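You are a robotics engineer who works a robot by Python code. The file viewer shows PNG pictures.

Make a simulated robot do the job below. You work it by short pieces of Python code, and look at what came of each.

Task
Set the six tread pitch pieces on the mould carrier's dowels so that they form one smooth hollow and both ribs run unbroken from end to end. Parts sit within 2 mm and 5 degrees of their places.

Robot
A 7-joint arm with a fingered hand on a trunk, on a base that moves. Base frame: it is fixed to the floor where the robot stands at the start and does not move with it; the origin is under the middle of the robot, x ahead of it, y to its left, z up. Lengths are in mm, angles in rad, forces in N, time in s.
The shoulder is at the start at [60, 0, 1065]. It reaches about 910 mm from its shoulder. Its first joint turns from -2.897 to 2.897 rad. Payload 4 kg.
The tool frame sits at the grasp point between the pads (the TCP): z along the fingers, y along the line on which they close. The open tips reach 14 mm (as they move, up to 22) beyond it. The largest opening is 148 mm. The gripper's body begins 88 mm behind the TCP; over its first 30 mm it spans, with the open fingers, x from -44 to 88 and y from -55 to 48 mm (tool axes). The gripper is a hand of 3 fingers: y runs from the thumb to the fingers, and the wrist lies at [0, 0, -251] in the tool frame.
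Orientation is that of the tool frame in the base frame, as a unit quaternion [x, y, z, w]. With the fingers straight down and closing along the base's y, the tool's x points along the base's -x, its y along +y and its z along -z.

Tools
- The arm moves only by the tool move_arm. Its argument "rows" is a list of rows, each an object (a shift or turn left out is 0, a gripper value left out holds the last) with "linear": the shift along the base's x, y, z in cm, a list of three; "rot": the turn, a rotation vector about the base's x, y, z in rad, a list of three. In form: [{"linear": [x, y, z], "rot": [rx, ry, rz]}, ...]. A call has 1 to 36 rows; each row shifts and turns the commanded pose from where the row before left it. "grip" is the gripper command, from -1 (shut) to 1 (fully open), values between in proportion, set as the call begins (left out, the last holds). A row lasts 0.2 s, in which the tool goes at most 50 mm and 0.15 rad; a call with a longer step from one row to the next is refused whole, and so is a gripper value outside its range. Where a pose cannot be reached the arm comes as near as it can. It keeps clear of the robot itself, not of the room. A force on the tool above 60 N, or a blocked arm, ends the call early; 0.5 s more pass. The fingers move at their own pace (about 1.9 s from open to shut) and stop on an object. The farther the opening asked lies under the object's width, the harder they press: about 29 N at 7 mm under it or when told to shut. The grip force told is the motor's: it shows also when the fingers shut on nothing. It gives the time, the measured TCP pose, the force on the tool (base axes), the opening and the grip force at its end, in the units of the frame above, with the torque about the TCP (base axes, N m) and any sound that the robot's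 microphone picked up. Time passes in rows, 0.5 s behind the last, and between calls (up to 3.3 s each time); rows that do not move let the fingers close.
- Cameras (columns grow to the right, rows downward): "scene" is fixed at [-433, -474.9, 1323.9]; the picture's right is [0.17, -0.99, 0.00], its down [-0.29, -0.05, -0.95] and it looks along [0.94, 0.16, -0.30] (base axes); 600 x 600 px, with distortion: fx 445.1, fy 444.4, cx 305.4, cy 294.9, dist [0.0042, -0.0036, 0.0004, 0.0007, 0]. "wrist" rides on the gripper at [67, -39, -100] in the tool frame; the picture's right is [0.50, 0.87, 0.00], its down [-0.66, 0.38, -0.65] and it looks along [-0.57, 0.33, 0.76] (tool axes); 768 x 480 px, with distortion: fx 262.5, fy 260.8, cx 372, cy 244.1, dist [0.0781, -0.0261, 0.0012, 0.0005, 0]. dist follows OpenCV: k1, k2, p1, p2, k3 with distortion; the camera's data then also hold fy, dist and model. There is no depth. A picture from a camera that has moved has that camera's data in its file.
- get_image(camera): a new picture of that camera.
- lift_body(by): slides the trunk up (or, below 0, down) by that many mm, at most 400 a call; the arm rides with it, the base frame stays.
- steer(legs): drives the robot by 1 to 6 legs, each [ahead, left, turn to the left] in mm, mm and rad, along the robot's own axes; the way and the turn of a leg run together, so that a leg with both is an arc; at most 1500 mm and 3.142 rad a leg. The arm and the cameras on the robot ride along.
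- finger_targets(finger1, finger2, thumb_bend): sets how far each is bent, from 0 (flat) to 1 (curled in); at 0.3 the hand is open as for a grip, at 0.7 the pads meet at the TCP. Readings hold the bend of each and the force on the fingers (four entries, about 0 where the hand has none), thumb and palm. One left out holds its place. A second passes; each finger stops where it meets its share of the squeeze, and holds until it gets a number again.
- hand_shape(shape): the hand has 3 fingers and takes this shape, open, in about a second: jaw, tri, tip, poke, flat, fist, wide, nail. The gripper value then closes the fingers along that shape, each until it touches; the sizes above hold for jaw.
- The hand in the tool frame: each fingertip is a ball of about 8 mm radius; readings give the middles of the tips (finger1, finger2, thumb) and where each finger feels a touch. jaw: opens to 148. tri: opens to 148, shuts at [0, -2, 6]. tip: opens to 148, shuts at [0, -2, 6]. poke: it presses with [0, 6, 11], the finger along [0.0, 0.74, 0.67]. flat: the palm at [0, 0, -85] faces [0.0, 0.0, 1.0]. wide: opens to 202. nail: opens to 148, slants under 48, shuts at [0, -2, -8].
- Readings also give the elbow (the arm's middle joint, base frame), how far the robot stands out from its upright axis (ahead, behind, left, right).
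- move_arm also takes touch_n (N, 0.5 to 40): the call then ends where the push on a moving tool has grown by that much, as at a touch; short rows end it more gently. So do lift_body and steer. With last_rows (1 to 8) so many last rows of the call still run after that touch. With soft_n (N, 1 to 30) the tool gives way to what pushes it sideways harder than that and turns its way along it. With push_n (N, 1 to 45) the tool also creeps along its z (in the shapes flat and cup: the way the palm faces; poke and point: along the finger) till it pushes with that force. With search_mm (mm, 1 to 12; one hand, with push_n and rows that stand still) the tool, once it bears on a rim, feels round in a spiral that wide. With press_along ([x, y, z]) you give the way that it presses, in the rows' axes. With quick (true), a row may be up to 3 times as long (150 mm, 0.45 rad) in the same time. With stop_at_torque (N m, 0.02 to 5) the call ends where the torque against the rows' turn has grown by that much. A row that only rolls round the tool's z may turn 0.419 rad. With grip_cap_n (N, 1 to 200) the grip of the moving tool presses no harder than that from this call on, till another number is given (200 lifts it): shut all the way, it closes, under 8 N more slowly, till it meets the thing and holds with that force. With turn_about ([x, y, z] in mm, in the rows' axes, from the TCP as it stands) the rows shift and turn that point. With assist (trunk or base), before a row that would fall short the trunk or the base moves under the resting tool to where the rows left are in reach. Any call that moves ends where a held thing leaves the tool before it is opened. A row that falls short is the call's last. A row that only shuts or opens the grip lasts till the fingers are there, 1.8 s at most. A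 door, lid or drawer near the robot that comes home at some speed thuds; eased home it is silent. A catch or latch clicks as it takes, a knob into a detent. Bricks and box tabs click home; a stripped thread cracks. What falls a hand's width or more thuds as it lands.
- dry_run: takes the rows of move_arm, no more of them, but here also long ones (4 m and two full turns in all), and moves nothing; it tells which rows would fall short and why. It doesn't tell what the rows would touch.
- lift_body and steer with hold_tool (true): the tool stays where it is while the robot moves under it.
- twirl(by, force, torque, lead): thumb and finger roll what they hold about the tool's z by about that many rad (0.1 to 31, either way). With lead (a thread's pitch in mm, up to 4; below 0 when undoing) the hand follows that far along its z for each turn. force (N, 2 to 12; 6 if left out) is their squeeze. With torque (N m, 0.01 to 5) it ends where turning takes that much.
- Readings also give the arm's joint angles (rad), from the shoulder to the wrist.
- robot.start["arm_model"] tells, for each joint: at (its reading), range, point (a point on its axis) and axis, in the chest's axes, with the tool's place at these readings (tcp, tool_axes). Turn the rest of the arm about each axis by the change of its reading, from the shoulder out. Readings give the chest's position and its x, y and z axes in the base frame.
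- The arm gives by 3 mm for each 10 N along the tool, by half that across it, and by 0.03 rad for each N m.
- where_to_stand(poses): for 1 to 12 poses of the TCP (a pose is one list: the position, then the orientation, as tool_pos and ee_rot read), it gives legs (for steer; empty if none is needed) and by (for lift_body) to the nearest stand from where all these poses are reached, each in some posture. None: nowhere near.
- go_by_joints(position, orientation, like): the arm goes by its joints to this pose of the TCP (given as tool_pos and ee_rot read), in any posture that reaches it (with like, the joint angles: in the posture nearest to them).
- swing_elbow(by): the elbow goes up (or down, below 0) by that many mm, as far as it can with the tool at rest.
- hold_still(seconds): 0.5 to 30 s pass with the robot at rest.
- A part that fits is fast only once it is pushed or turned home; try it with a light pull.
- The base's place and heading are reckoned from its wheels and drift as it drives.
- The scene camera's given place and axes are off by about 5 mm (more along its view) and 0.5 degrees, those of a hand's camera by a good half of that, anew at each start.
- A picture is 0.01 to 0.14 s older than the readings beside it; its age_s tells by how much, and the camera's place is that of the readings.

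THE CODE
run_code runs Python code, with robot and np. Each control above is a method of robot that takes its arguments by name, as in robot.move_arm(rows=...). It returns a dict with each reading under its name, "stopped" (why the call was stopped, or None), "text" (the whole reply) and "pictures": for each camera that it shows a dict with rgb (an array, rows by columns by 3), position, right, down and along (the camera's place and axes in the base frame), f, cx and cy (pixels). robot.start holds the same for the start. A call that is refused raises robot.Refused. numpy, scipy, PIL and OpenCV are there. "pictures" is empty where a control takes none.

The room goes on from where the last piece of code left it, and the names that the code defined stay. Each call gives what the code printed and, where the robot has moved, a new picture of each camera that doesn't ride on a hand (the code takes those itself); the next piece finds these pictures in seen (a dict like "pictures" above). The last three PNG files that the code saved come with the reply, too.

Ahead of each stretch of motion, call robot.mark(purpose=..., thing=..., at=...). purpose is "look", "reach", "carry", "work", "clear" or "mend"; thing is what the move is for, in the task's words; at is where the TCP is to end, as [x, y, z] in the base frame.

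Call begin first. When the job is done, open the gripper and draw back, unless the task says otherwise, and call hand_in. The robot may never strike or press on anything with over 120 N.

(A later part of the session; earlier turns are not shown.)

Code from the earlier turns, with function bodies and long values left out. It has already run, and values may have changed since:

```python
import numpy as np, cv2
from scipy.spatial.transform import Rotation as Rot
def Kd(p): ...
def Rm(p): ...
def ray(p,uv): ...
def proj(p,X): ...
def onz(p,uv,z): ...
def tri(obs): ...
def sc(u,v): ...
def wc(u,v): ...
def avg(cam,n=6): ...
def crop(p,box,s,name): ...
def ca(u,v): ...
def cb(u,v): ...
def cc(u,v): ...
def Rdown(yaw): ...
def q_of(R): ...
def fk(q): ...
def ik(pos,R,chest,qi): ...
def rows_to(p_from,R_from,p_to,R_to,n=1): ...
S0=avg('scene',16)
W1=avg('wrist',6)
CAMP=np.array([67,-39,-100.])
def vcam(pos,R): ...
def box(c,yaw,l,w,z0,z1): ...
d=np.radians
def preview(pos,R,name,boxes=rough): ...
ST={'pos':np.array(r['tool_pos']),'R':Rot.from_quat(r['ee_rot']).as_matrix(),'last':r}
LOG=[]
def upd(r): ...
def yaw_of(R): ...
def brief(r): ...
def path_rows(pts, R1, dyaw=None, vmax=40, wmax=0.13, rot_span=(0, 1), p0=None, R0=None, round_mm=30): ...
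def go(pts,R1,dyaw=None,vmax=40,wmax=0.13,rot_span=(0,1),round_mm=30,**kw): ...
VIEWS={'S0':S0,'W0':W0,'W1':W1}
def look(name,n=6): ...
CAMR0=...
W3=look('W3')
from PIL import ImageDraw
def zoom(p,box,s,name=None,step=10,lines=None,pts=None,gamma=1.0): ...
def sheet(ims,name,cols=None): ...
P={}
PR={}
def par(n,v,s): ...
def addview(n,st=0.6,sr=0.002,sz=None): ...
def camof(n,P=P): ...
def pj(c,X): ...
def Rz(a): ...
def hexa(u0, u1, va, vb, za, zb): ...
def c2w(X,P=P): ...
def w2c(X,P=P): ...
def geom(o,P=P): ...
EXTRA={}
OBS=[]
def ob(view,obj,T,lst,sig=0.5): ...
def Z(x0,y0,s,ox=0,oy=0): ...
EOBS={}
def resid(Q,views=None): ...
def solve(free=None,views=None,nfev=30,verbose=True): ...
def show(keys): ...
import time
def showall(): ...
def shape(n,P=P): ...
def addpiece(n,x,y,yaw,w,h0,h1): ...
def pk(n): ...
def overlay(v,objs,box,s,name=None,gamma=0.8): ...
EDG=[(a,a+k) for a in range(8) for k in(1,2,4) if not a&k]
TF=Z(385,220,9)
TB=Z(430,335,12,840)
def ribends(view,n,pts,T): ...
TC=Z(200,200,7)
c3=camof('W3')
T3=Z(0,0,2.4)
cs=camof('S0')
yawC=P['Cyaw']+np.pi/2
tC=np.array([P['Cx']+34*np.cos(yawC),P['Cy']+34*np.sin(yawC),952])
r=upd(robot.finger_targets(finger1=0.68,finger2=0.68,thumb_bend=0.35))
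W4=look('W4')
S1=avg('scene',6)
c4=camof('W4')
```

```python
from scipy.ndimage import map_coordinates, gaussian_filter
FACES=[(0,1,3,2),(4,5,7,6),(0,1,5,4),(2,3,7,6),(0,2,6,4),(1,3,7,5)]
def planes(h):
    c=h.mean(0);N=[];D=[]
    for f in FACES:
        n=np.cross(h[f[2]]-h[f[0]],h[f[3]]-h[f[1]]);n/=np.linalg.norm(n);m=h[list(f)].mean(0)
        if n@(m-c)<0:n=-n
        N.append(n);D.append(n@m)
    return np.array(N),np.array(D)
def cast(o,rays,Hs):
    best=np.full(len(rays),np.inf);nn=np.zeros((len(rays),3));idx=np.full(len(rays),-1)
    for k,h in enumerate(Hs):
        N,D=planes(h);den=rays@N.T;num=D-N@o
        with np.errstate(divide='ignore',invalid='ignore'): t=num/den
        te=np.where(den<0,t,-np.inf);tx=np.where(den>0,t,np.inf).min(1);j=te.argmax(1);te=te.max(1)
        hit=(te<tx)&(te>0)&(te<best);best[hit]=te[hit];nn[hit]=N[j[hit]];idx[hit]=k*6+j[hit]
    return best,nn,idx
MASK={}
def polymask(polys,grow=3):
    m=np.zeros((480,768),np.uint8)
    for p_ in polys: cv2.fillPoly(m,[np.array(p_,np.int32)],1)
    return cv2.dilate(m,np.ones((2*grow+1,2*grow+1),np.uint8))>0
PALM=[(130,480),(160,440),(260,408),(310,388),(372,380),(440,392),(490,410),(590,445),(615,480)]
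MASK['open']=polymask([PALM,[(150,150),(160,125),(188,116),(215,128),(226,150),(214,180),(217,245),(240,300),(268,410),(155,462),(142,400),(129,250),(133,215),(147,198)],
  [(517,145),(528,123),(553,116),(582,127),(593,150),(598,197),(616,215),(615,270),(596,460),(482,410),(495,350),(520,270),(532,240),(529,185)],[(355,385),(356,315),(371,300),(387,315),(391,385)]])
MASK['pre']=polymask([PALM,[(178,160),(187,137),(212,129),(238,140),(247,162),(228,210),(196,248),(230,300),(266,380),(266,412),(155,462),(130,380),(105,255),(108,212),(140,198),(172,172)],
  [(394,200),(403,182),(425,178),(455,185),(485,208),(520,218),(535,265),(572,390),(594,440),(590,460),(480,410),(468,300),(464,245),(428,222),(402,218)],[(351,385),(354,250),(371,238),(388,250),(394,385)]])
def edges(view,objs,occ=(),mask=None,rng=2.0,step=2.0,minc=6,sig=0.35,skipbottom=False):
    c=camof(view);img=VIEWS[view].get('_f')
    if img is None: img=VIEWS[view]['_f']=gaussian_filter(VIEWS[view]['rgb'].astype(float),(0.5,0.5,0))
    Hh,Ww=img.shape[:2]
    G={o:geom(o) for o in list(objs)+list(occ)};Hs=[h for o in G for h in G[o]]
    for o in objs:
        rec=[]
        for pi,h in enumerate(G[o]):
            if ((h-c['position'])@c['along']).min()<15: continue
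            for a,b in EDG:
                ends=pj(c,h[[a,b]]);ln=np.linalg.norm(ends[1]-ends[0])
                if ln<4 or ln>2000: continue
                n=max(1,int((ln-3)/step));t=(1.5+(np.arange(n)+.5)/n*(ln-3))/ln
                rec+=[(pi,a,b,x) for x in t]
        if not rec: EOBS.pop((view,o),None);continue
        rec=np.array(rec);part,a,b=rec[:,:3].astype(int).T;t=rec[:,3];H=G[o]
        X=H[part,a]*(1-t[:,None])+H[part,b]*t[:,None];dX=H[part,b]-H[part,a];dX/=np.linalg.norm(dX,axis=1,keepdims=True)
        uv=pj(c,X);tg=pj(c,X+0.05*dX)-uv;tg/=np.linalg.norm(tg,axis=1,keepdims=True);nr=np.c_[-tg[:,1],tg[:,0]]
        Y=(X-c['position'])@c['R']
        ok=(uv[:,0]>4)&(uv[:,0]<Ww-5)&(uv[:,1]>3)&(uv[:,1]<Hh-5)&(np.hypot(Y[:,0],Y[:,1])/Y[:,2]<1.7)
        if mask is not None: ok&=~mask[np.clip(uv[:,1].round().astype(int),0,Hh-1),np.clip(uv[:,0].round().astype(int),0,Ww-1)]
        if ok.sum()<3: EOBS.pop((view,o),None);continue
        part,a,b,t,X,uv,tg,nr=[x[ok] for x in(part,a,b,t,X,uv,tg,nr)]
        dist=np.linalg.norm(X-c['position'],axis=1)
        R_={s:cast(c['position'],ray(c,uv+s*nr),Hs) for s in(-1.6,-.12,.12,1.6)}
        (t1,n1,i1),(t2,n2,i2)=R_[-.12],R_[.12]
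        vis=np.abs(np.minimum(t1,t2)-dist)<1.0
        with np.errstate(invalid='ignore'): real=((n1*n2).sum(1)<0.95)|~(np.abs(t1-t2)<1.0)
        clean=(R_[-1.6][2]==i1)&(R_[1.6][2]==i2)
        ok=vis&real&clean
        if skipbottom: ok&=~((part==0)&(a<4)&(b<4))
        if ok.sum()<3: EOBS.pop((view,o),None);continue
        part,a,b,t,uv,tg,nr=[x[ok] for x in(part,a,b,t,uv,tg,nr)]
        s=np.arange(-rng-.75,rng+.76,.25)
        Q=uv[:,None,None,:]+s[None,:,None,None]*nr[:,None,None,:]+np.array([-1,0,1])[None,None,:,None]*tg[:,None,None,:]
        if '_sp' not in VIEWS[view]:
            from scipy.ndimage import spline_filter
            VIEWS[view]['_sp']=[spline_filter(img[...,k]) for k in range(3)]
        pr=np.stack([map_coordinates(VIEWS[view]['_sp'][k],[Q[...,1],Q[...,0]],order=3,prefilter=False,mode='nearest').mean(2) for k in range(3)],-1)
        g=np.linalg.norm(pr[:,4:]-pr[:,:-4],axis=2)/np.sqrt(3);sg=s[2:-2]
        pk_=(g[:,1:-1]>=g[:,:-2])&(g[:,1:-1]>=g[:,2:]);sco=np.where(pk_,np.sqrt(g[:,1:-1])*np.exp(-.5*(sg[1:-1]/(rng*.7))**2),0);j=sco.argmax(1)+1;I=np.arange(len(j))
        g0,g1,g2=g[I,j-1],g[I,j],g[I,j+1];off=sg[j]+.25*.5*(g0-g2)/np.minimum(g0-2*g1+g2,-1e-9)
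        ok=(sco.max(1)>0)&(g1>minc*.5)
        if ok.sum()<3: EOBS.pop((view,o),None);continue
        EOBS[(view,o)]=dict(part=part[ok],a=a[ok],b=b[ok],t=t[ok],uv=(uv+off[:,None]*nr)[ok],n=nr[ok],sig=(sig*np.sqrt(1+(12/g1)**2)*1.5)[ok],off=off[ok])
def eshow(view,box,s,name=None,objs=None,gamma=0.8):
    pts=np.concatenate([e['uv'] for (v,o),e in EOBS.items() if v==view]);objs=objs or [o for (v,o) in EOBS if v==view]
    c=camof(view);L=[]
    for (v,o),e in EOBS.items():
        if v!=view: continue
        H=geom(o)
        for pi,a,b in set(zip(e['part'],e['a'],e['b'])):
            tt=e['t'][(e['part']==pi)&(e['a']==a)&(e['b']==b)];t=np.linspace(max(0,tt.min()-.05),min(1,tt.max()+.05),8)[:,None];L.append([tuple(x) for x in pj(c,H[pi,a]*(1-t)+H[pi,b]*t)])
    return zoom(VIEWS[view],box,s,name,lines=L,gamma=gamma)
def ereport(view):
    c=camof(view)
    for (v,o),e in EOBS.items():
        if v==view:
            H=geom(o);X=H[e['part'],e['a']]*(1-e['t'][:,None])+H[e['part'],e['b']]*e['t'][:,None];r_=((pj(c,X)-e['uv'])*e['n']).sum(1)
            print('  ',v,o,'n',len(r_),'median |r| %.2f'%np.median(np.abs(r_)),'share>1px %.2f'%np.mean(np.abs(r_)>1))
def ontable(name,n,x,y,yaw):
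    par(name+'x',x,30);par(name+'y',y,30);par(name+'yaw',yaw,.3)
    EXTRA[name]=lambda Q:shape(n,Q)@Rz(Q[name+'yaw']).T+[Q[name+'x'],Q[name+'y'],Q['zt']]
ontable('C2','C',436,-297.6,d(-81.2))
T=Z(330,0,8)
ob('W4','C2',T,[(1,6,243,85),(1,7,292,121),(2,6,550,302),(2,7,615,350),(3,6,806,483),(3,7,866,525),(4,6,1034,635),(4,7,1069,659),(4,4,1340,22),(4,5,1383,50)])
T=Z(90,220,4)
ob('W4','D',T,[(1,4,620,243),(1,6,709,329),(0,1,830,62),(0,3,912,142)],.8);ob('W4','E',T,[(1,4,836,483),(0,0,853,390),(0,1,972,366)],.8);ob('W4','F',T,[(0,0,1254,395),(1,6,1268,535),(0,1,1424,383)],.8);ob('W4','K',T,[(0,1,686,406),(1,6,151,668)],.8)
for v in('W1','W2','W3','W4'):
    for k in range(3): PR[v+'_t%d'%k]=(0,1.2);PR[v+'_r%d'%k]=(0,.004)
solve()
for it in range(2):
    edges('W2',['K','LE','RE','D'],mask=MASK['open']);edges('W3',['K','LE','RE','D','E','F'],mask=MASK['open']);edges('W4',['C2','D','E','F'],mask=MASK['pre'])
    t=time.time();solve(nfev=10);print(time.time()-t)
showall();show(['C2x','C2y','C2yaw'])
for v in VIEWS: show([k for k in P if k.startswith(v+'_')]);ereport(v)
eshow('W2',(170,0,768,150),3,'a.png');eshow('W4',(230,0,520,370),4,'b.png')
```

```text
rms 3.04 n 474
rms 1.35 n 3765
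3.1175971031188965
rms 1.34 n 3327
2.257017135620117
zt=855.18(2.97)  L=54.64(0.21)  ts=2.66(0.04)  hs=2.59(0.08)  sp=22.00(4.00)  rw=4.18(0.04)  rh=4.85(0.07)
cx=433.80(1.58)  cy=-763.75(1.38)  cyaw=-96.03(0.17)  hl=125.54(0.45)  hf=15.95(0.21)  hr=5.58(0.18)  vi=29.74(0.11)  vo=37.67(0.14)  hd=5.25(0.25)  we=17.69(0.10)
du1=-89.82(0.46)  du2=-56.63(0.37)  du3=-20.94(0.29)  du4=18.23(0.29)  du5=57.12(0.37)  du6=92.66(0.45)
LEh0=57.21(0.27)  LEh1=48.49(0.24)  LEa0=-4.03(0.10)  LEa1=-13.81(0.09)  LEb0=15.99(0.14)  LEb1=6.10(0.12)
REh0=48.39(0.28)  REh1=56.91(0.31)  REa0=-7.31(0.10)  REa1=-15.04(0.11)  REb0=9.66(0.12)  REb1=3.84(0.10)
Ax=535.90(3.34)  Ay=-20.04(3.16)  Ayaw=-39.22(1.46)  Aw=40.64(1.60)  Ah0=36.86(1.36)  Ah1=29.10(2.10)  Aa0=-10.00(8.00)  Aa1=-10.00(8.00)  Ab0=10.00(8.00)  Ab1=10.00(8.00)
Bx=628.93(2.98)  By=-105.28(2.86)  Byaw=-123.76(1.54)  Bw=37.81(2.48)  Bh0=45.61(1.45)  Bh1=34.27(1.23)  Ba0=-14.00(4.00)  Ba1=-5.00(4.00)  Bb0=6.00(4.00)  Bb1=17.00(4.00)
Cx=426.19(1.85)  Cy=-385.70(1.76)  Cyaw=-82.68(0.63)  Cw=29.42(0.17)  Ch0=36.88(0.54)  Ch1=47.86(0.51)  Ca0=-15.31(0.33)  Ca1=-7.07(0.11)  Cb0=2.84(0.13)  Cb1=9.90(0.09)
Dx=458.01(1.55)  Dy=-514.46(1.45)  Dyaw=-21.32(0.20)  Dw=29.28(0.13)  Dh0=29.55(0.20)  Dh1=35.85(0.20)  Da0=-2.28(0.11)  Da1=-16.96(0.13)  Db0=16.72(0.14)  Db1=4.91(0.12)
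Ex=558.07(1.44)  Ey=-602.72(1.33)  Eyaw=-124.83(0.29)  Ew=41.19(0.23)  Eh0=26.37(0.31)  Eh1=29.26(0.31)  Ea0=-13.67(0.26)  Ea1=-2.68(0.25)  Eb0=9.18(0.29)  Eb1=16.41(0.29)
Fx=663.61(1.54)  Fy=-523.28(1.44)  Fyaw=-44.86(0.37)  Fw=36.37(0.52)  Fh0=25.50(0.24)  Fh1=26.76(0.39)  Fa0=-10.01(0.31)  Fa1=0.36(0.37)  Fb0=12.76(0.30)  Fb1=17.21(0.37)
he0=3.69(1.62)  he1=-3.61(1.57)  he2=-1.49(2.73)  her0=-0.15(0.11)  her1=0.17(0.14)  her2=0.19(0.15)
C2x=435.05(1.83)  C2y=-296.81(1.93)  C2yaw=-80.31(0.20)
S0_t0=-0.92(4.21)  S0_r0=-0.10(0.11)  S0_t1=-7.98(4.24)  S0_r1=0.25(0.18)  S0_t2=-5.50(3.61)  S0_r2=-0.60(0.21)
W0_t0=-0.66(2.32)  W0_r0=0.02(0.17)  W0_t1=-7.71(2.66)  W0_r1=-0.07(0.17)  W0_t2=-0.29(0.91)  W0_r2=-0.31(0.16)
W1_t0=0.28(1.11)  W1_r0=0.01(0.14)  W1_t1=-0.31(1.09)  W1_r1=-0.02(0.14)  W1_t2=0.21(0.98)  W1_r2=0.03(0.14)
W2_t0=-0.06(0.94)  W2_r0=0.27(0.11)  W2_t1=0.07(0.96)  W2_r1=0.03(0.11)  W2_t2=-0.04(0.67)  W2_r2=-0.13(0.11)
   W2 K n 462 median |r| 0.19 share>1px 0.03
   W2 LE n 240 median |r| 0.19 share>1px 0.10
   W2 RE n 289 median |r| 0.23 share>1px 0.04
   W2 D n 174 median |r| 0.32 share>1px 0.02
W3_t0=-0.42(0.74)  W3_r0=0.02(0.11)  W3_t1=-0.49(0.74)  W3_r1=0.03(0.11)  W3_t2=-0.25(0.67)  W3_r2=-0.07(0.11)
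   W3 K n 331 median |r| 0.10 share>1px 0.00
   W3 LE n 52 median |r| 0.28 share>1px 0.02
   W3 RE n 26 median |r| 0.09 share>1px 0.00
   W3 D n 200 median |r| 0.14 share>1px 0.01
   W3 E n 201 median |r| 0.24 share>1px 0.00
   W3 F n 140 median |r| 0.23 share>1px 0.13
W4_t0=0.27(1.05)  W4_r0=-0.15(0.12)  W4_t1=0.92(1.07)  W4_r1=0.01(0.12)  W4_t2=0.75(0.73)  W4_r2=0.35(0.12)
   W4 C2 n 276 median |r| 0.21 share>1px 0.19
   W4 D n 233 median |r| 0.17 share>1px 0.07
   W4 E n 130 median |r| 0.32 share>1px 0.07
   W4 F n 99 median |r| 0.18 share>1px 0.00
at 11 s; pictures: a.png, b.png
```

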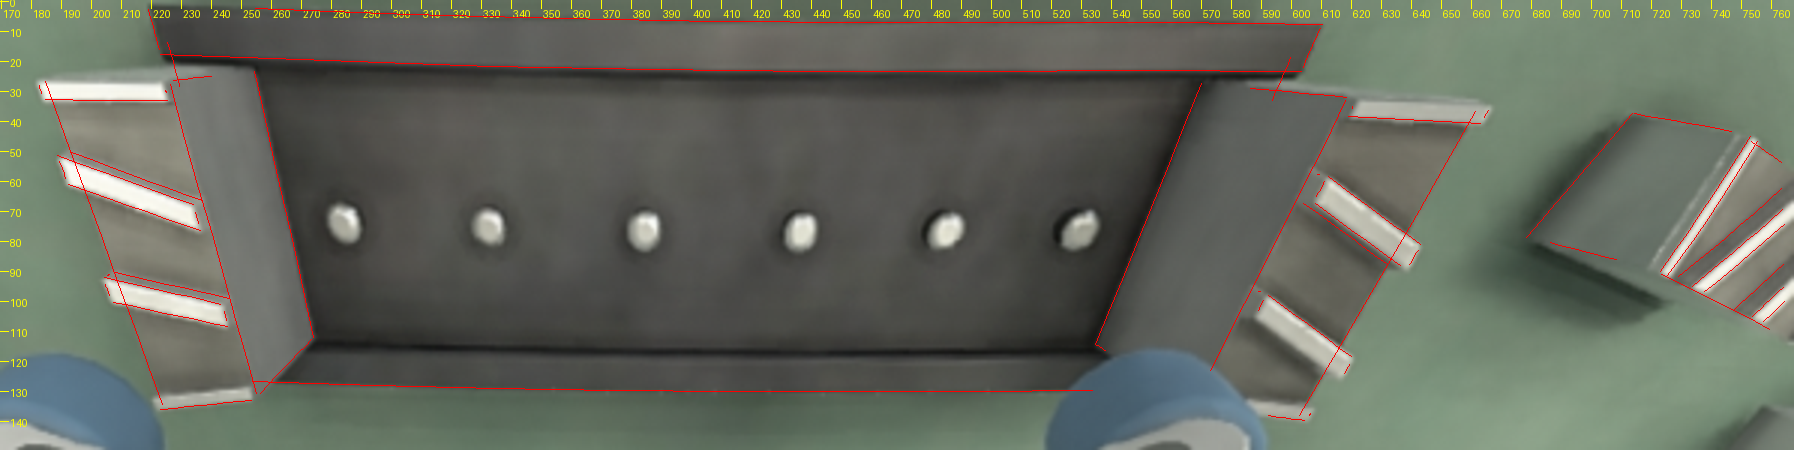

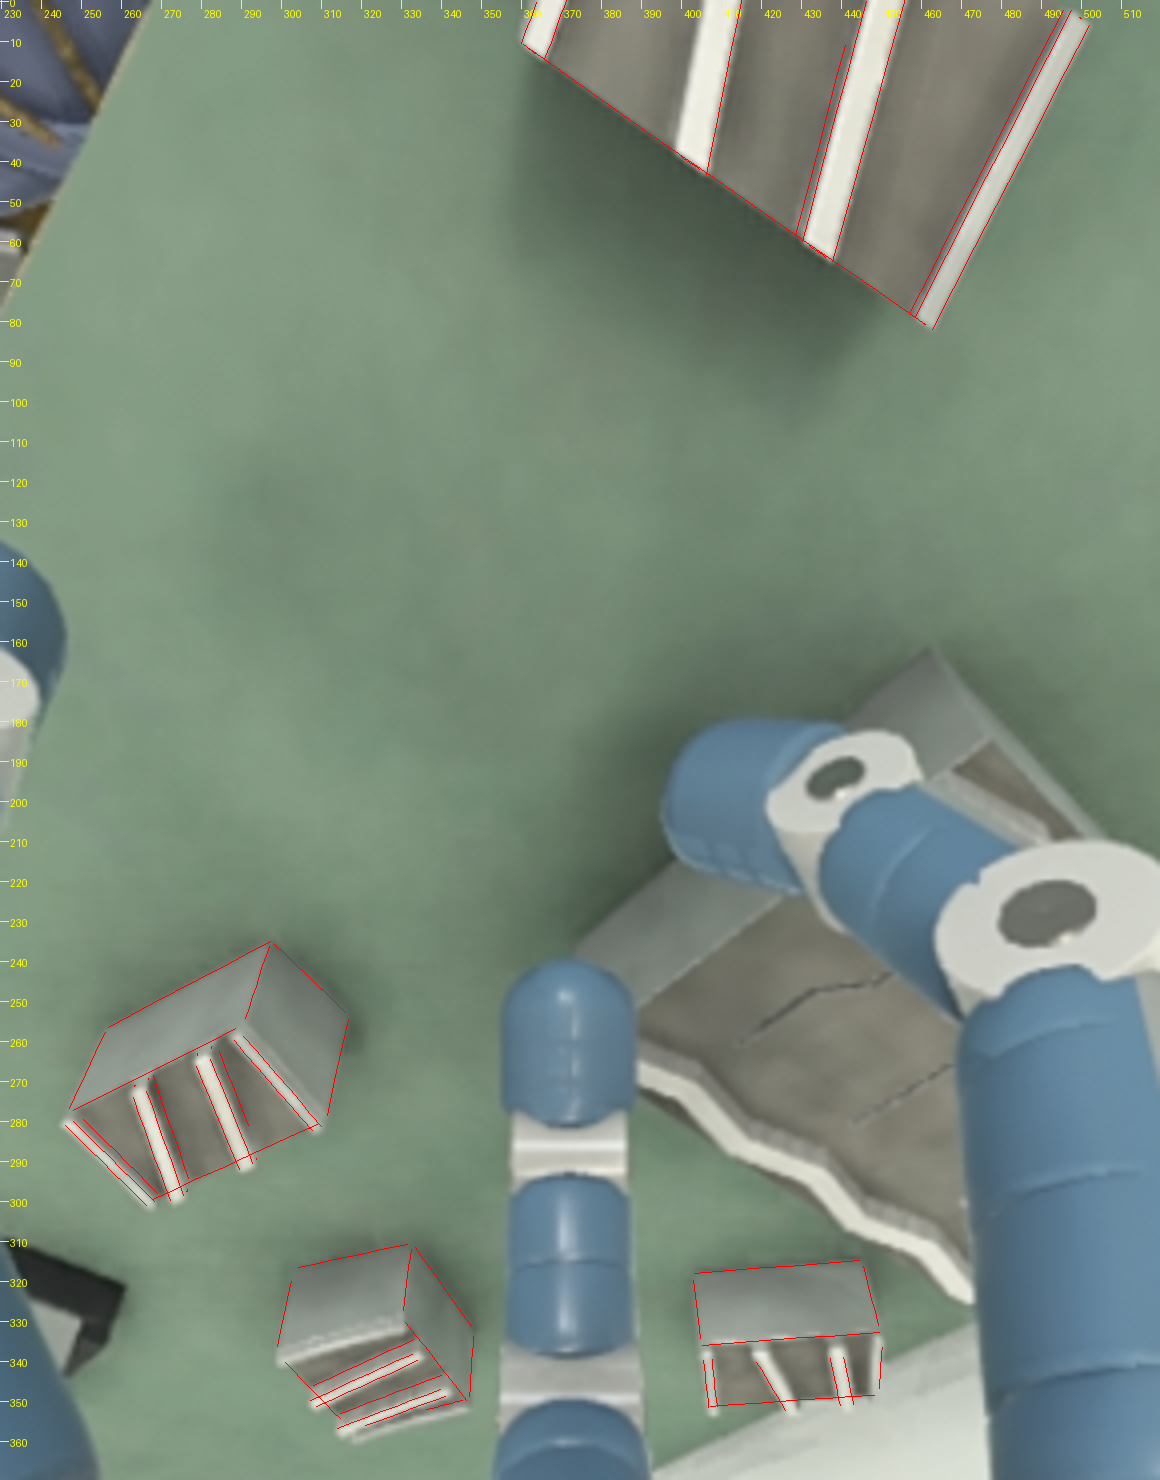

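```python
for o in list(OBS):
    e=pj(camof(o[0]),geom(o[1])[o[2],o[3]])[0]-o[4]
    if np.linalg.norm(e)>2.5: print('drop',o[:4],e.round(1));OBS[:]=[x for x in OBS if x is not o]
def toolof(view,corr=True):
    v=VIEWS[view];Rt=Rm(v)@CAMR0.T;t=v['position']-Rt@CAMP
    if corr:
        m=v.get('like',view);c=camof(view)
        Rt=Rot.from_rotvec([P[m+'_r%d'%k] for k in range(3)]).as_matrix()@Rt
        t=c['position']-Rt@(CAMP+[P['he%d'%k] for k in range(3)])
    return t,Rt
t4,R4=toolof('W4',False)
CMD={'pos':np.array([463.2,-378.7,953.4]),'R':Rot.from_matrix([R4,ST['R']]).mean().as_matrix()}
def send(rows,**kw):
    r=upd(robot.move_arm(rows=rows,**kw))
    if r['stopped']: CMD['pos']=ST['pos'].copy();CMD['R']=ST['R'].copy()
    else:
        for w in rows:
            CMD['pos']=CMD['pos']+10*np.array(w.get('linear',[0,0,0]));CMD['R']=Rot.from_rotvec(w.get('rot',[0,0,0])).as_matrix()@CMD['R']
    brief(r);print('   cmd',CMD['pos'].round(1),'meas-cmd',(ST['pos']-CMD['pos']).round(1),Rot.from_matrix(ST['R']@CMD['R'].T).as_rotvec().round(4))
    for l in r['text'].split('\n'):
        if any(k in l for k in('sound','heard','short','touch','mean','left the','slip')): print('   >>',l)
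    return r
def plan(pts,R1,dyaw=None,vmax=40,wmax=0.13,rot_span=(0,1),round_mm=30):
    return path_rows(pts,R1,dyaw,vmax,wmax,rot_span,p0=CMD['pos'],R0=CMD['R'],round_mm=round_mm)
def go(pts,R1,dyaw=None,vmax=40,wmax=0.13,rot_span=(0,1),round_mm=30,**kw):
    rows=plan(pts,R1,dyaw,vmax,wmax,rot_span,round_mm);assert len(rows)<=36,len(rows)
    return send(rows,**kw)
def addview(n,st=1.2,sr=0.004,sz=None):
    for k in range(3): par(n+'_t%d'%k,0,st if (k<2 or sz is None) else sz);par(n+'_r%d'%k,0,sr)
yawC=P['C2yaw']+np.pi/2
tC=np.array([P['C2x']+33*np.cos(yawC),P['C2y']+33*np.sin(yawC),938])
robot.mark(purpose='reach',thing='tread pitch piece',at=[float(tC[0]),float(tC[1]),888])
r=go([tC],Rdown(yawC),vmax=30);print(r['text'])
W5=look('W5');addview('W5')
c=camof('W5');t5,R5=toolof('W5')
im=overlay('W5',['C2'],(150,60,500,320),5,None)
D_=ImageDraw.Draw(im)
for tip in W5['tips']:
    X=t5+R5@tip;u,v=pj(c,X)[0];rr=8*262/((X-c['position'])@c['along'])*5;x,y=(u-150+.5)*5,(v-60+.5)*5;D_.ellipse([x-rr,y-rr,x+rr,y+rr],outline=(255,255,0))
im.save('a.png')
```

```text
drop ('W4', 'E', 1, 4) [31.4 -9.2]
drop ('W4', 'E', 0, 0) [29.7 -6.7]
drop ('W4', 'E', 0, 1) [15.5 21. ]
t 12.0 pos [468.5, -289.4, 938.3] yaw 9.66 zaxis [ 0.    -0.006 -1.   ] F [0.3, 0.4, -0.3] M [0.02, -0.03, 0.0] stopped None
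   bend [0.68, 0.68, 0.37] ff [0.1, 0.0, 0.0, 0.0, 0.0, 0.2] tips [[9.7, 6.4, 5.7], [-10.4, 5.8, 5.8], [0.5, -74.9, 5.7]] q [-1.304, 0.799, -1.433, 2.032, 0.878, 1.159, -0.691] chest [30.6, -385.3, 1064.7]
   cmd [ 467.6 -291.3  938. ] meas-cmd [0.9 1.9 0.3] [-0.0056 -0.0005 -0.0006]
clock: 12.0
tool_pos: [468.5, -289.4, 938.3]
ee_rot: [0.645, 0.764, -0.002, 0.002]
force: [0.3, 0.4, -0.3]
moment: [0.02, -0.03, 0.0]
width: 66.5
grasp_force: 0.0
shape: fingers
bend: [0.68, 0.68, 0.37]
finger forces: [0.1, 0.0, 0.0, 0.0, 0.0, 0.2]
fingertips: [[9.7, 6.4, 5.7], [-10.4, 5.8, 5.8], [0.5, -74.9, 5.7]]
joint angles: [-1.304, 0.799, -1.433, 2.032, 0.878, 1.159, -0.691]
elbow: [190.4, -157.1, 1297.1]
joints allow a turn about the tool's z of: [4.014, -2.793]
trunk travel left (down, up): [-500.0, 90.0]
robot x, y, heading: [32.8, -385.4, -0.005]
stands out: [491.0, 301.0, 326.0, 308.0]
chest position: [30.6, -385.3, 1064.7]
chest axes: [[1.0, -0.0044, -0.0001], [0.0044, 1.0, 0.0], [0.0001, 0.0, 1.0]]
W5 tool from camera data [ 469.  -289.3  936.5] yaw 9.56 [-0.0014 -0.0084 -1.    ]
at 12 s; pictures: scene, a.png
```

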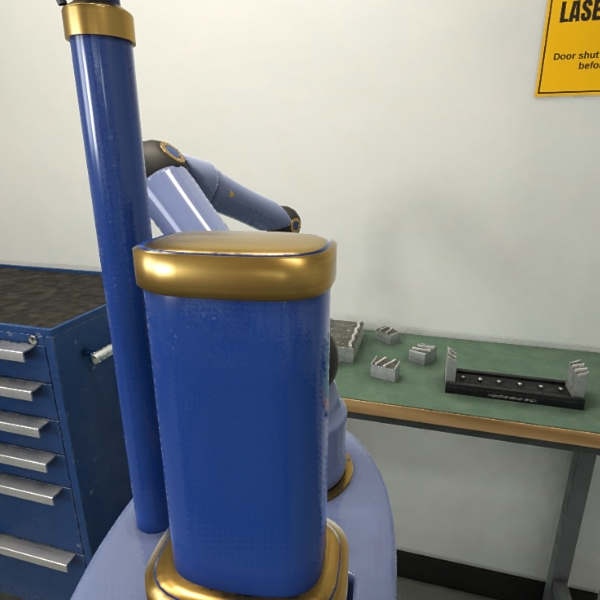

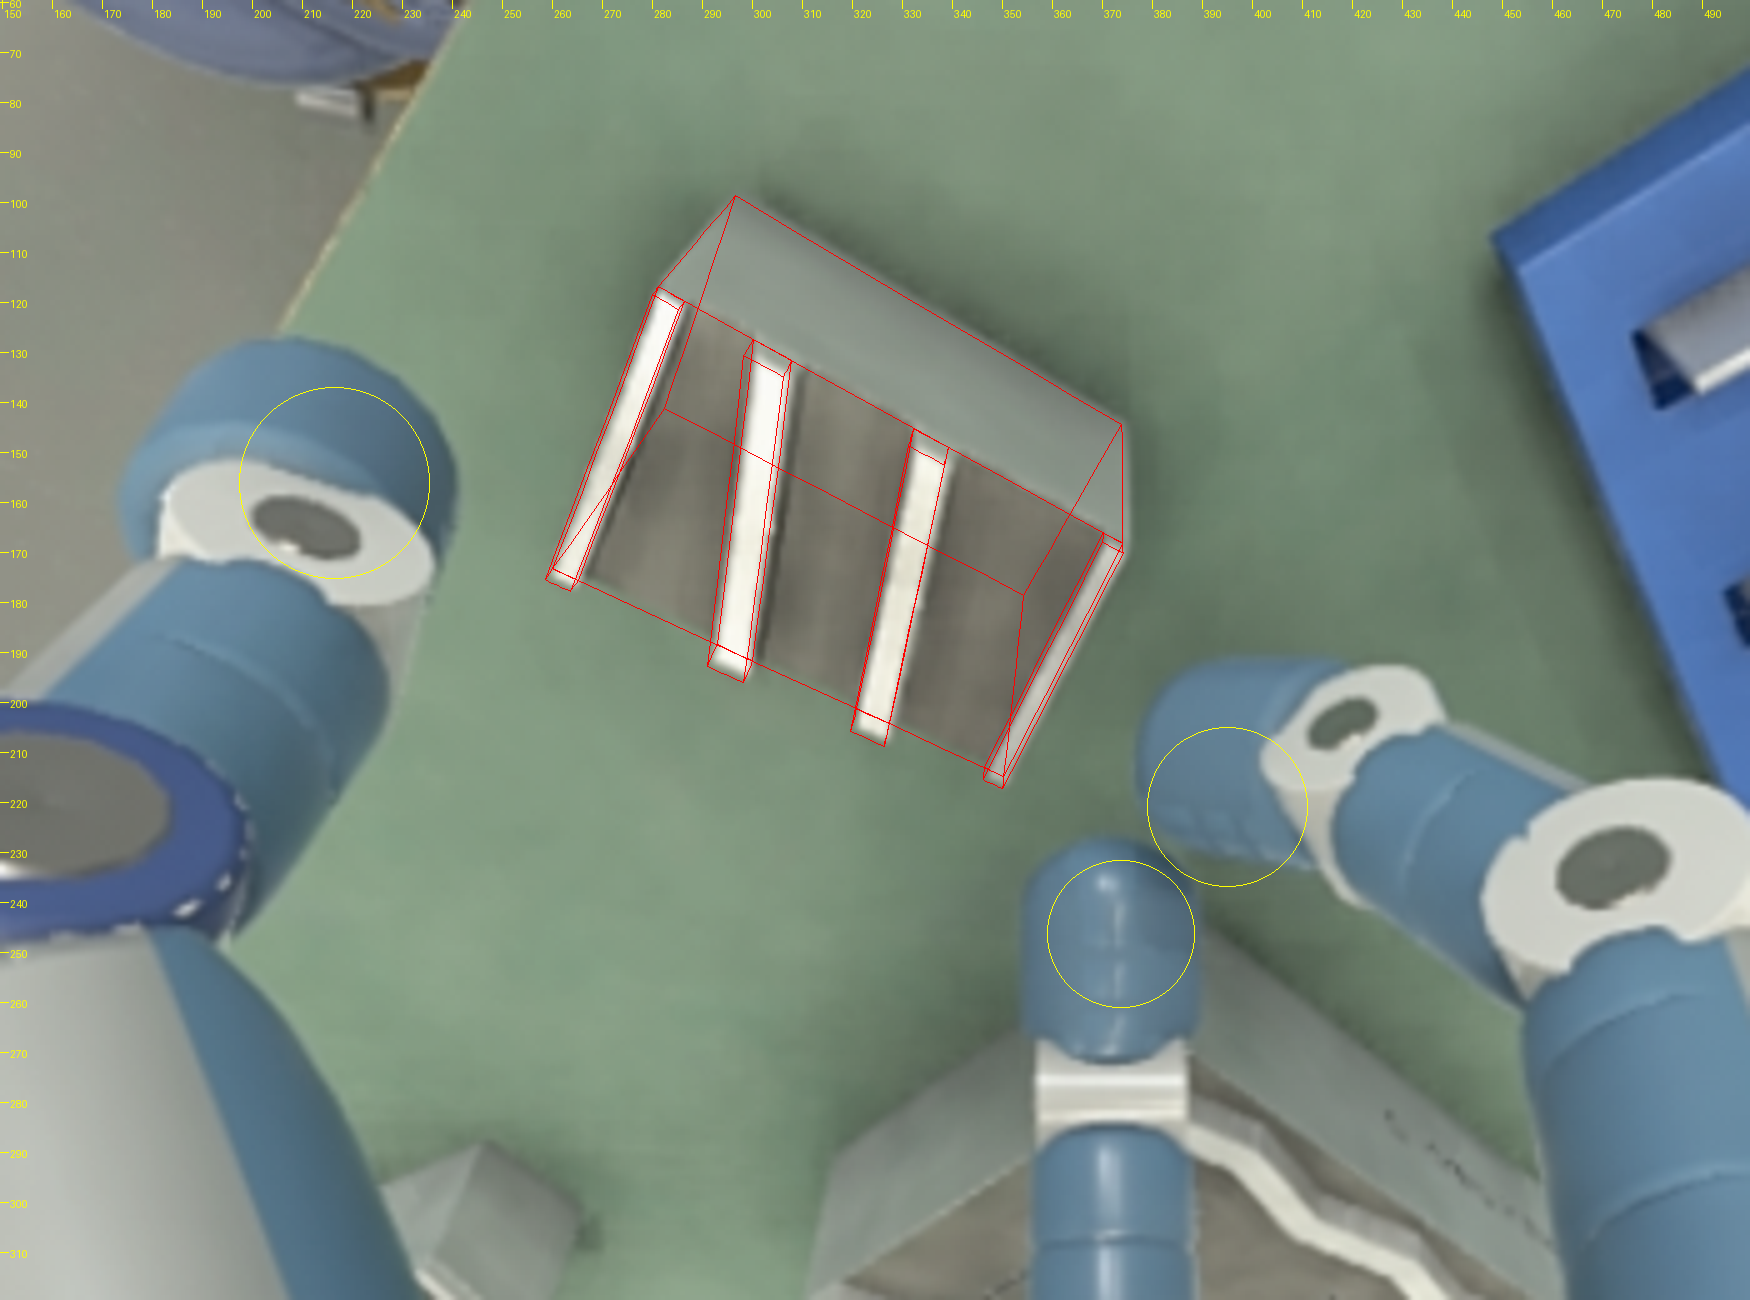

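```python
_resid=resid
def resid(Q,views=None):
    r_=_resid(Q,views)
    if views is None:
        c={'position':CAMP+[Q['he0'],Q['he1'],Q['he2']],'R':CAMR0@Rot.from_rotvec([Q['her0'],Q['her1'],Q['her2']]).as_matrix(),**{k:W1[k] for k in('f','fy','cx','cy','dist')}}
        uv=pj(c,[[71,41,-12],[0,-82,-12],[-71,41,0],[-17.3,10,-10]])
        r_=np.r_[r_,((uv[0,0]+uv[1,0])/2-370.5)/.7,(uv[2,0]-371.3)/.7,(uv[3,0]-371.8)/.7]
    return r_
MASK['pre2']=polymask([PALM,[(172,160),(182,135),(207,126),(233,137),(242,158),(228,205),(196,248),(230,300),(266,380),(266,412),(155,462),(130,380),(105,255),(108,212),(140,198),(172,172)],
  [(376,212),(383,194),(400,190),(432,191),(440,204),(465,214),(500,215),(520,260),(572,390),(594,440),(590,460),(475,410),(455,300),(450,260),(412,236),(385,230)],[(349,385),(353,240),(371,226),(390,240),(396,385)]])
for it in range(2):
    edges('W5',['C2'],mask=MASK['pre2'],rng=2);solve(nfev=10)
show(pk('C')[3:]+['C2x','C2y','C2yaw','zt','L']);show(['he0','he1','he2','her0','her1','her2']);show([k for k in P if k.startswith('W5_')]);ereport('W5')
def in_tool(view,name):
    t,R=toolof(view);X=np.array([P[name+'x'],P[name+'y'],P['zt']]);M=R.T@Rz(P[name+'yaw'])
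    return R.T@(X-t),M
X,M=in_tool('W5','C2');print('piece bottom centre in tool',X.round(1),M.round(4));print(toolof('W5'))
```

```text
rms 0.72 n 3599
rms 0.72 n 3602
Cw=29.35(0.13)  Ch0=37.07(0.39)  Ch1=47.75(0.39)  Ca0=-14.74(0.12)  Ca1=-7.07(0.07)  Cb0=2.98(0.08)  Cb1=9.90(0.07)  C2x=436.51(1.43)  C2y=-295.93(1.33)  C2yaw=-80.43(0.16)  zt=855.29(2.92)  L=54.63(0.18)
he0=4.47(1.43)  he1=-2.22(0.89)  he2=-1.52(2.72)  her0=-0.24(0.11)  her1=0.14(0.12)  her2=0.25(0.13)
W5_t0=-0.96(0.83)  W5_r0=-0.31(0.16)  W5_t1=0.56(0.86)  W5_r1=-0.20(0.17)  W5_t2=0.47(0.67)  W5_r2=0.19(0.15)
   W5 C2 n 278 median |r| 0.13 share>1px 0.04
piece bottom centre in tool [ -0.1 -32.8  82.3] [[-9.999e-01 -3.100e-03 -1.400e-02]
 [-3.100e-03  1.000e+00 -3.000e-04]
 [ 1.400e-02 -2.000e-04 -9.999e-01]]
(array([ 468.64657498, -289.15129841,  937.53682188]), array([[-1.69274931e-01,  9.85566591e-01,  2.11977329e-03],
       [ 9.85469146e-01,  1.69288007e-01, -1.38611824e-02],
       [-1.40199705e-02, -2.57379511e-04, -9.99901682e-01]]))
at 12 s; pictures: none, as the robot has not moved
```

```python
yawC=P['C2yaw']+np.pi/2;ey=np.array([np.cos(yawC),np.sin(yawC),0]);ctr=np.array([P['C2x'],P['C2y'],P['zt']])
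off=np.array([-0.8,-1.5,0.5])
Rg=Rot.from_rotvec([0.006,0,0]).as_matrix()@Rdown(yawC)
r=go([ctr+33.8*ey+[0,0,70]+off,ctr+33.8*ey+[0,0,40]+off,ctr+31.8*ey+[0,0,32]+off],Rg,vmax=10,rot_span=(0,.3),round_mm=4,touch_n=4)
W6=look('W6');addview('W6')
overlay('W6',['C2'],(150,60,500,320),4,'a.png')
```

```text
t 14.5 pos [466.9, -290.9, 889.1] yaw 9.66 zaxis [-0.003  0.003 -1.   ] F [0.2, 0.4, -0.7] M [-0.02, 0.01, -0.01] stopped None
   bend [0.68, 0.68, 0.37] ff [0.0, 0.1, 0.0, 0.0, 0.1, 0.0] tips [[9.7, 6.4, 5.7], [-10.4, 5.8, 5.8], [0.5, -74.9, 5.7]] q [-1.237, 0.846, -1.316, 2.082, 0.981, 1.065, -0.763] chest [30.1, -384.2, 1064.5]
   cmd [ 467.1 -292.1  887.8] meas-cmd [-0.2  1.2  1.3] [-0.0034  0.0031  0.0015]
W6 tool from camera data [ 467.9 -289.1  889.4] yaw 9.57 [-1.5e-03  9.0e-04 -1.0e+00]
at 15 s; pictures: scene, a.png
```

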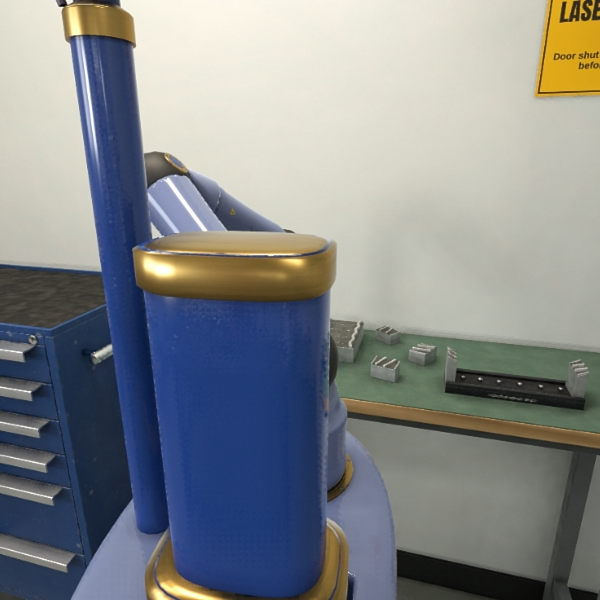

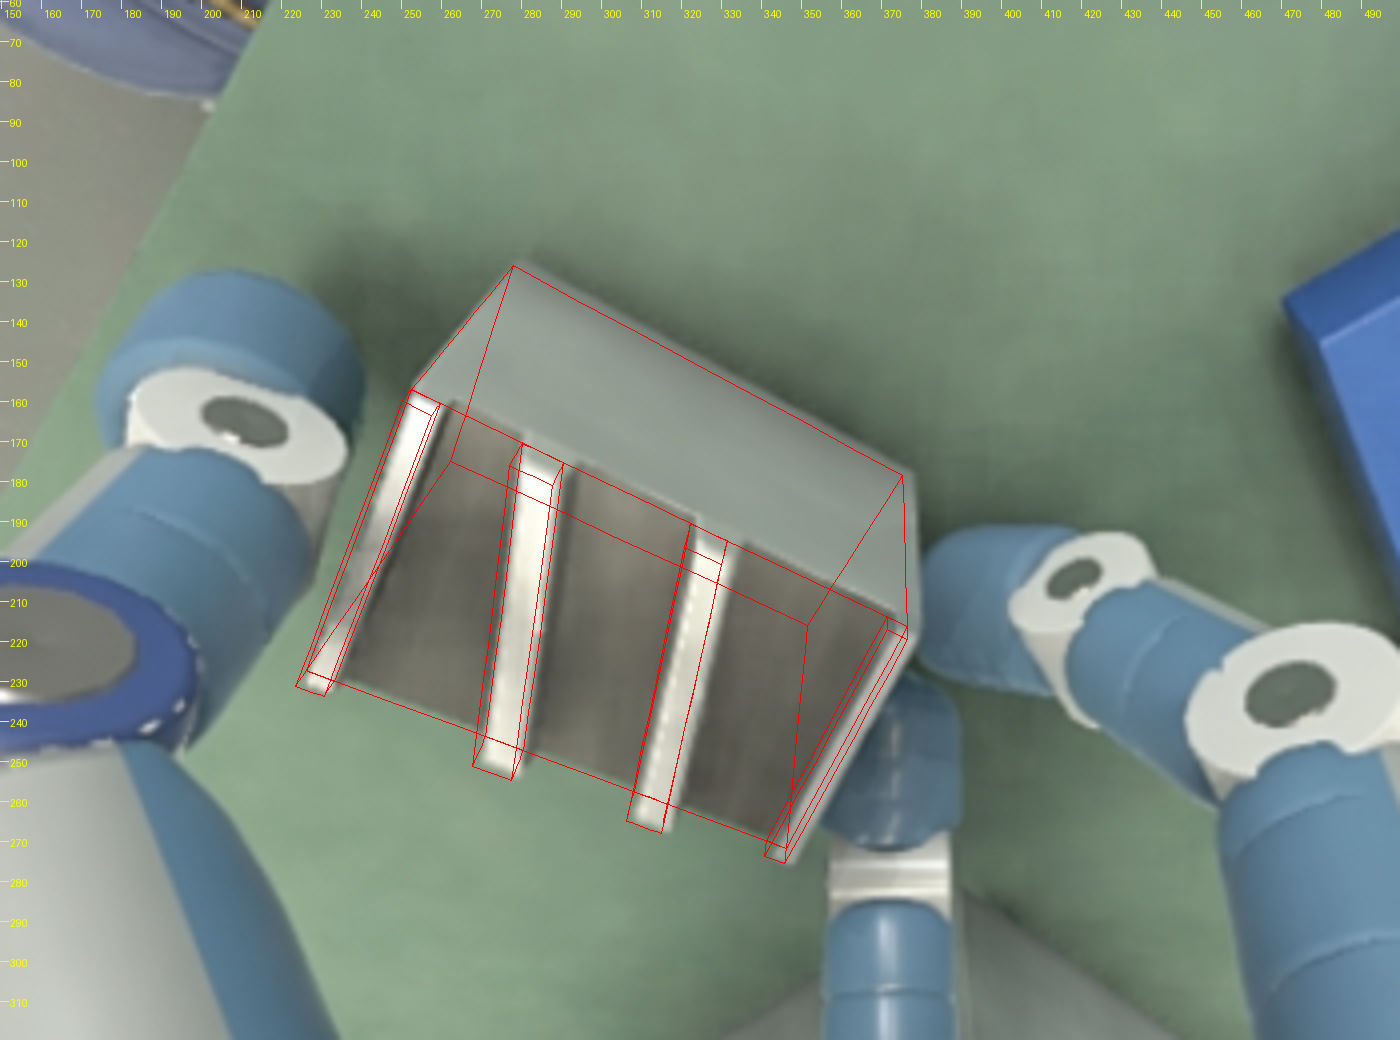

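```python
for it in range(2):
    edges('W6',['C2'],mask=MASK['pre2'],rng=3.5 if it==0 else 2);solve(free=[k for k in P if k.startswith('W6_')],views=['W6'])
edges('W6',['C2'],mask=MASK['pre2']);solve(nfev=10);ereport('W6')
X,M=in_tool('W6','C2');print('piece bottom centre in tool',X.round(1),M.round(4))
r=upd(robot.finger_targets(thumb_bend=0.47));print(r['text'])
W7=look('W7');addview('W7');VIEWS['W7']['rgb'].shape
c=camof('W6');L=[]
for h in geom('C2'):
    for a,b in EDG: L.append([tuple(x) for x in pj(c,h[[a,b]])])
zoom(W7,(150,60,500,320),4,'a.png',lines=L)
```

```text
rms 1.53 n 402
rms 1.23 n 405
rms 0.76 n 4006
   W6 C2 n 404 median |r| 0.16 share>1px 0.14
piece bottom centre in tool [ -0.4 -31.2  33. ] [[-1.     -0.0059 -0.0062]
 [-0.006   1.      0.0033]
 [ 0.0062  0.0034 -1.    ]]
clock: 15.6
tool_pos: [466.9, -290.6, 889.1]
ee_rot: [0.645, 0.764, 0.0, -0.002]
force: [-0.2, -0.9, -1.3]
mean force: [-0.86, -0.25, 0.44]
moment: [-0.01, -0.02, -0.02]
width: 51.7
grasp_force: 23.0
shape: fingers
bend: [0.66, 0.66, 0.45]
finger forces: [11.1, 11.1, 0.0, 0.1, 22.7, 0.0]
fingertips: [[10.1, 11.0, 7.0], [-9.9, 10.7, 6.3], [0.1, -55.6, 5.8]]
touch: [[9.9, 5.8, 5.8], [-10.4, 5.6, 6.2], [-0.6, -50.5, 6.0]]
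joint angles: [-1.237, 0.846, -1.316, 2.082, 0.983, 1.063, -0.763]
elbow: [210.9, -151.9, 1282.2]
trunk travel left (down, up): [-500.0, 90.0]
robot x, y, heading: [32.8, -385.4, -0.005]
stands out: [492.0, 301.0, 326.0, 308.0]
chest position: [30.0, -384.2, 1064.5]
chest axes: [[1.0, -0.0044, 0.0], [0.0044, 1.0, -0.0001], [0.0, 0.0001, 1.0]]
W7 tool from camera data [ 467.9 -288.9  889.3] yaw 9.56 [-8.0e-04  1.1e-03 -1.0e+00]
at 16 s; pictures: scene, a.png
```

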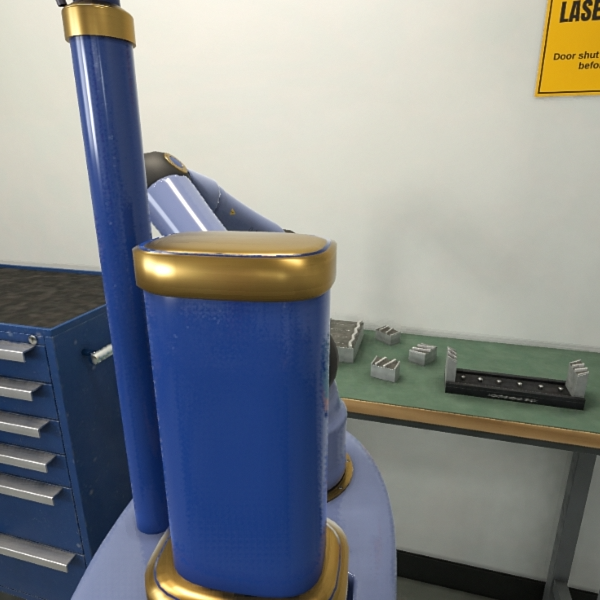

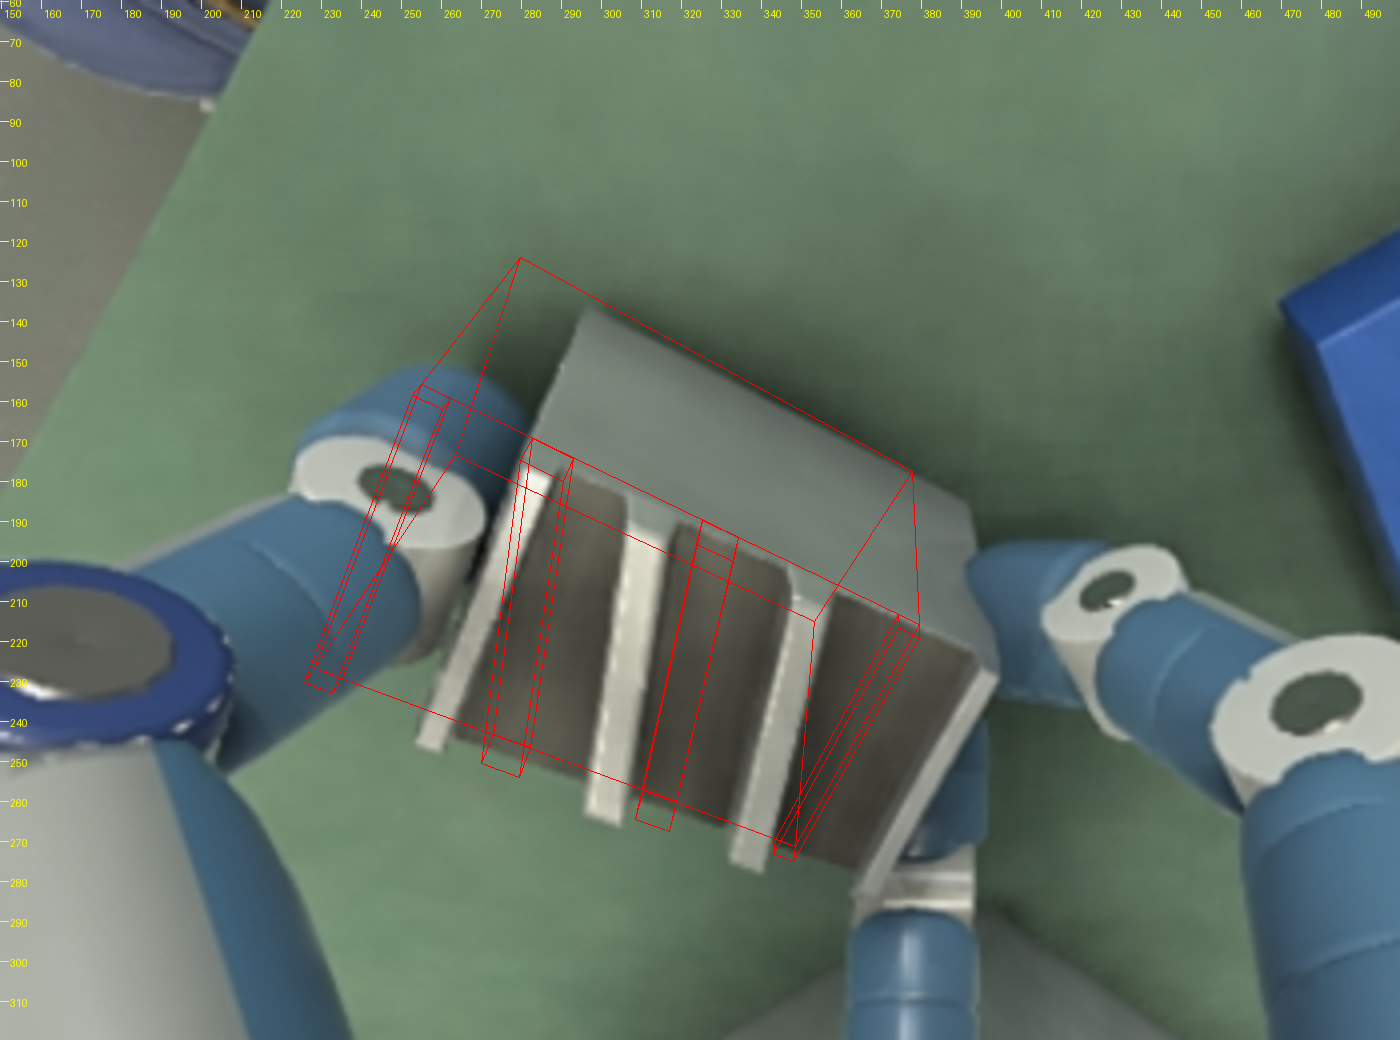

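```python
r=send([{'linear':[0,0,0]}]*2,grip_cap_n=11);print(r['text'])
```

```text
t 16.1 pos [467.4, -290.5, 889.2] yaw 9.66 zaxis [-0.     0.003 -1.   ] F [0.1, 0.2, -0.6] M [0.01, -0.06, 0.02] stopped None
   bend [0.66, 0.66, 0.45] ff [2.6, 2.5, 0.0, 0.1, 4.5, 0.0] tips [[10.1, 11.0, 7.0], [-9.5, 10.3, 6.7], [-0.2, -57.6, 5.9]] q [-1.237, 0.846, -1.316, 2.082, 0.983, 1.063, -0.763] chest [30.2, -384.1, 1064.5]
   cmd [ 467.1 -292.1  887.8] meas-cmd [0.3 1.6 1.4] [-0.0032  0.0002  0.0015]
   >> mean force: [-0.14, 0.09, 0.39]
   >> touch: [[9.3, 4.7, 7.1], [-9.8, 4.8, 6.9], [0.1, -51.2, 5.5]]
clock: 16.1
tool_pos: [467.4, -290.5, 889.2]
ee_rot: [0.645, 0.764, 0.001, -0.001]
force: [0.1, 0.2, -0.6]
mean force: [-0.14, 0.09, 0.39]
moment: [0.01, -0.06, 0.02]
width: 54.0
grasp_force: 5.1
shape: fingers
bend: [0.66, 0.66, 0.45]
finger forces: [2.6, 2.5, 0.0, 0.1, 4.5, 0.0]
fingertips: [[10.1, 11.0, 7.0], [-9.5, 10.3, 6.7], [-0.2, -57.6, 5.9]]
touch: [[9.3, 4.7, 7.1], [-9.8, 4.8, 6.9], [0.1, -51.2, 5.5]]
joint angles: [-1.237, 0.846, -1.316, 2.082, 0.983, 1.063, -0.763]
elbow: [210.9, -151.9, 1282.2]
joints allow a turn about the tool's z of: [4.014, -4.014]
trunk travel left (down, up): [-500.0, 90.0]
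robot x, y, heading: [32.9, -385.4, -0.005]
stands out: [492.0, 301.0, 326.0, 308.0]
chest position: [30.2, -384.1, 1064.5]
chest axes: [[1.0, -0.0044, -0.0001], [0.0044, 1.0, -0.0002], [0.0001, 0.0002, 1.0]]
at 16 s; pictures: scene
```

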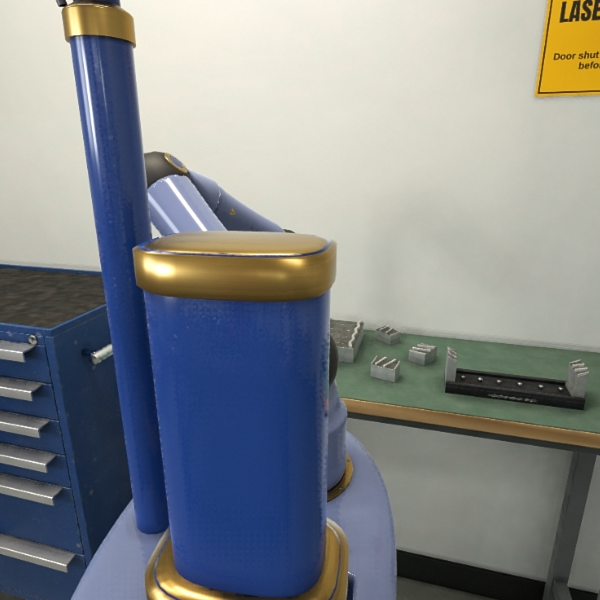

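```python
robot.mark(purpose='carry',thing='tread pitch piece',at=[450,-858,904])
rows=[{'linear':[0,0,z]} for z in (0.1,0.4,0.8,1.0,0.7)]
r=send(rows,grip_cap_n=16)
W8=look('W8');addview('W8');zoom(W8,(150,60,500,320),4,'a.png',lines=L)
```

```text
t 17.5 pos [468.3, -291.2, 919.1] yaw 9.66 zaxis [-0.003  0.003 -1.   ] F [0.7, 0.0, -1.8] M [0.01, -0.06, 0.01] stopped None
   bend [0.66, 0.66, 0.45] ff [2.0, 1.9, 0.1, 0.0, 4.0, 0.0] tips [[10.8, 11.3, 7.5], [-10.5, 11.5, 6.6], [-0.2, -57.6, 5.9]] q [-1.279, 0.817, -1.393, 2.059, 0.923, 1.124, -0.728] chest [30.4, -385.2, 1065.2]
   cmd [ 467.1 -292.1  917.8] meas-cmd [1.2 0.9 1.3] [-0.0034  0.0031  0.0015]
   >> touch: [[11.2, 5.4, 6.9], [-10.9, 5.1, 6.5], [0.2, -50.7, 6.7]]
W8 tool from camera data [ 468.  -289.2  918. ] yaw 9.64 [-6.e-04  3.e-04 -1.e+00]
at 18 s; pictures: scene, a.png
```

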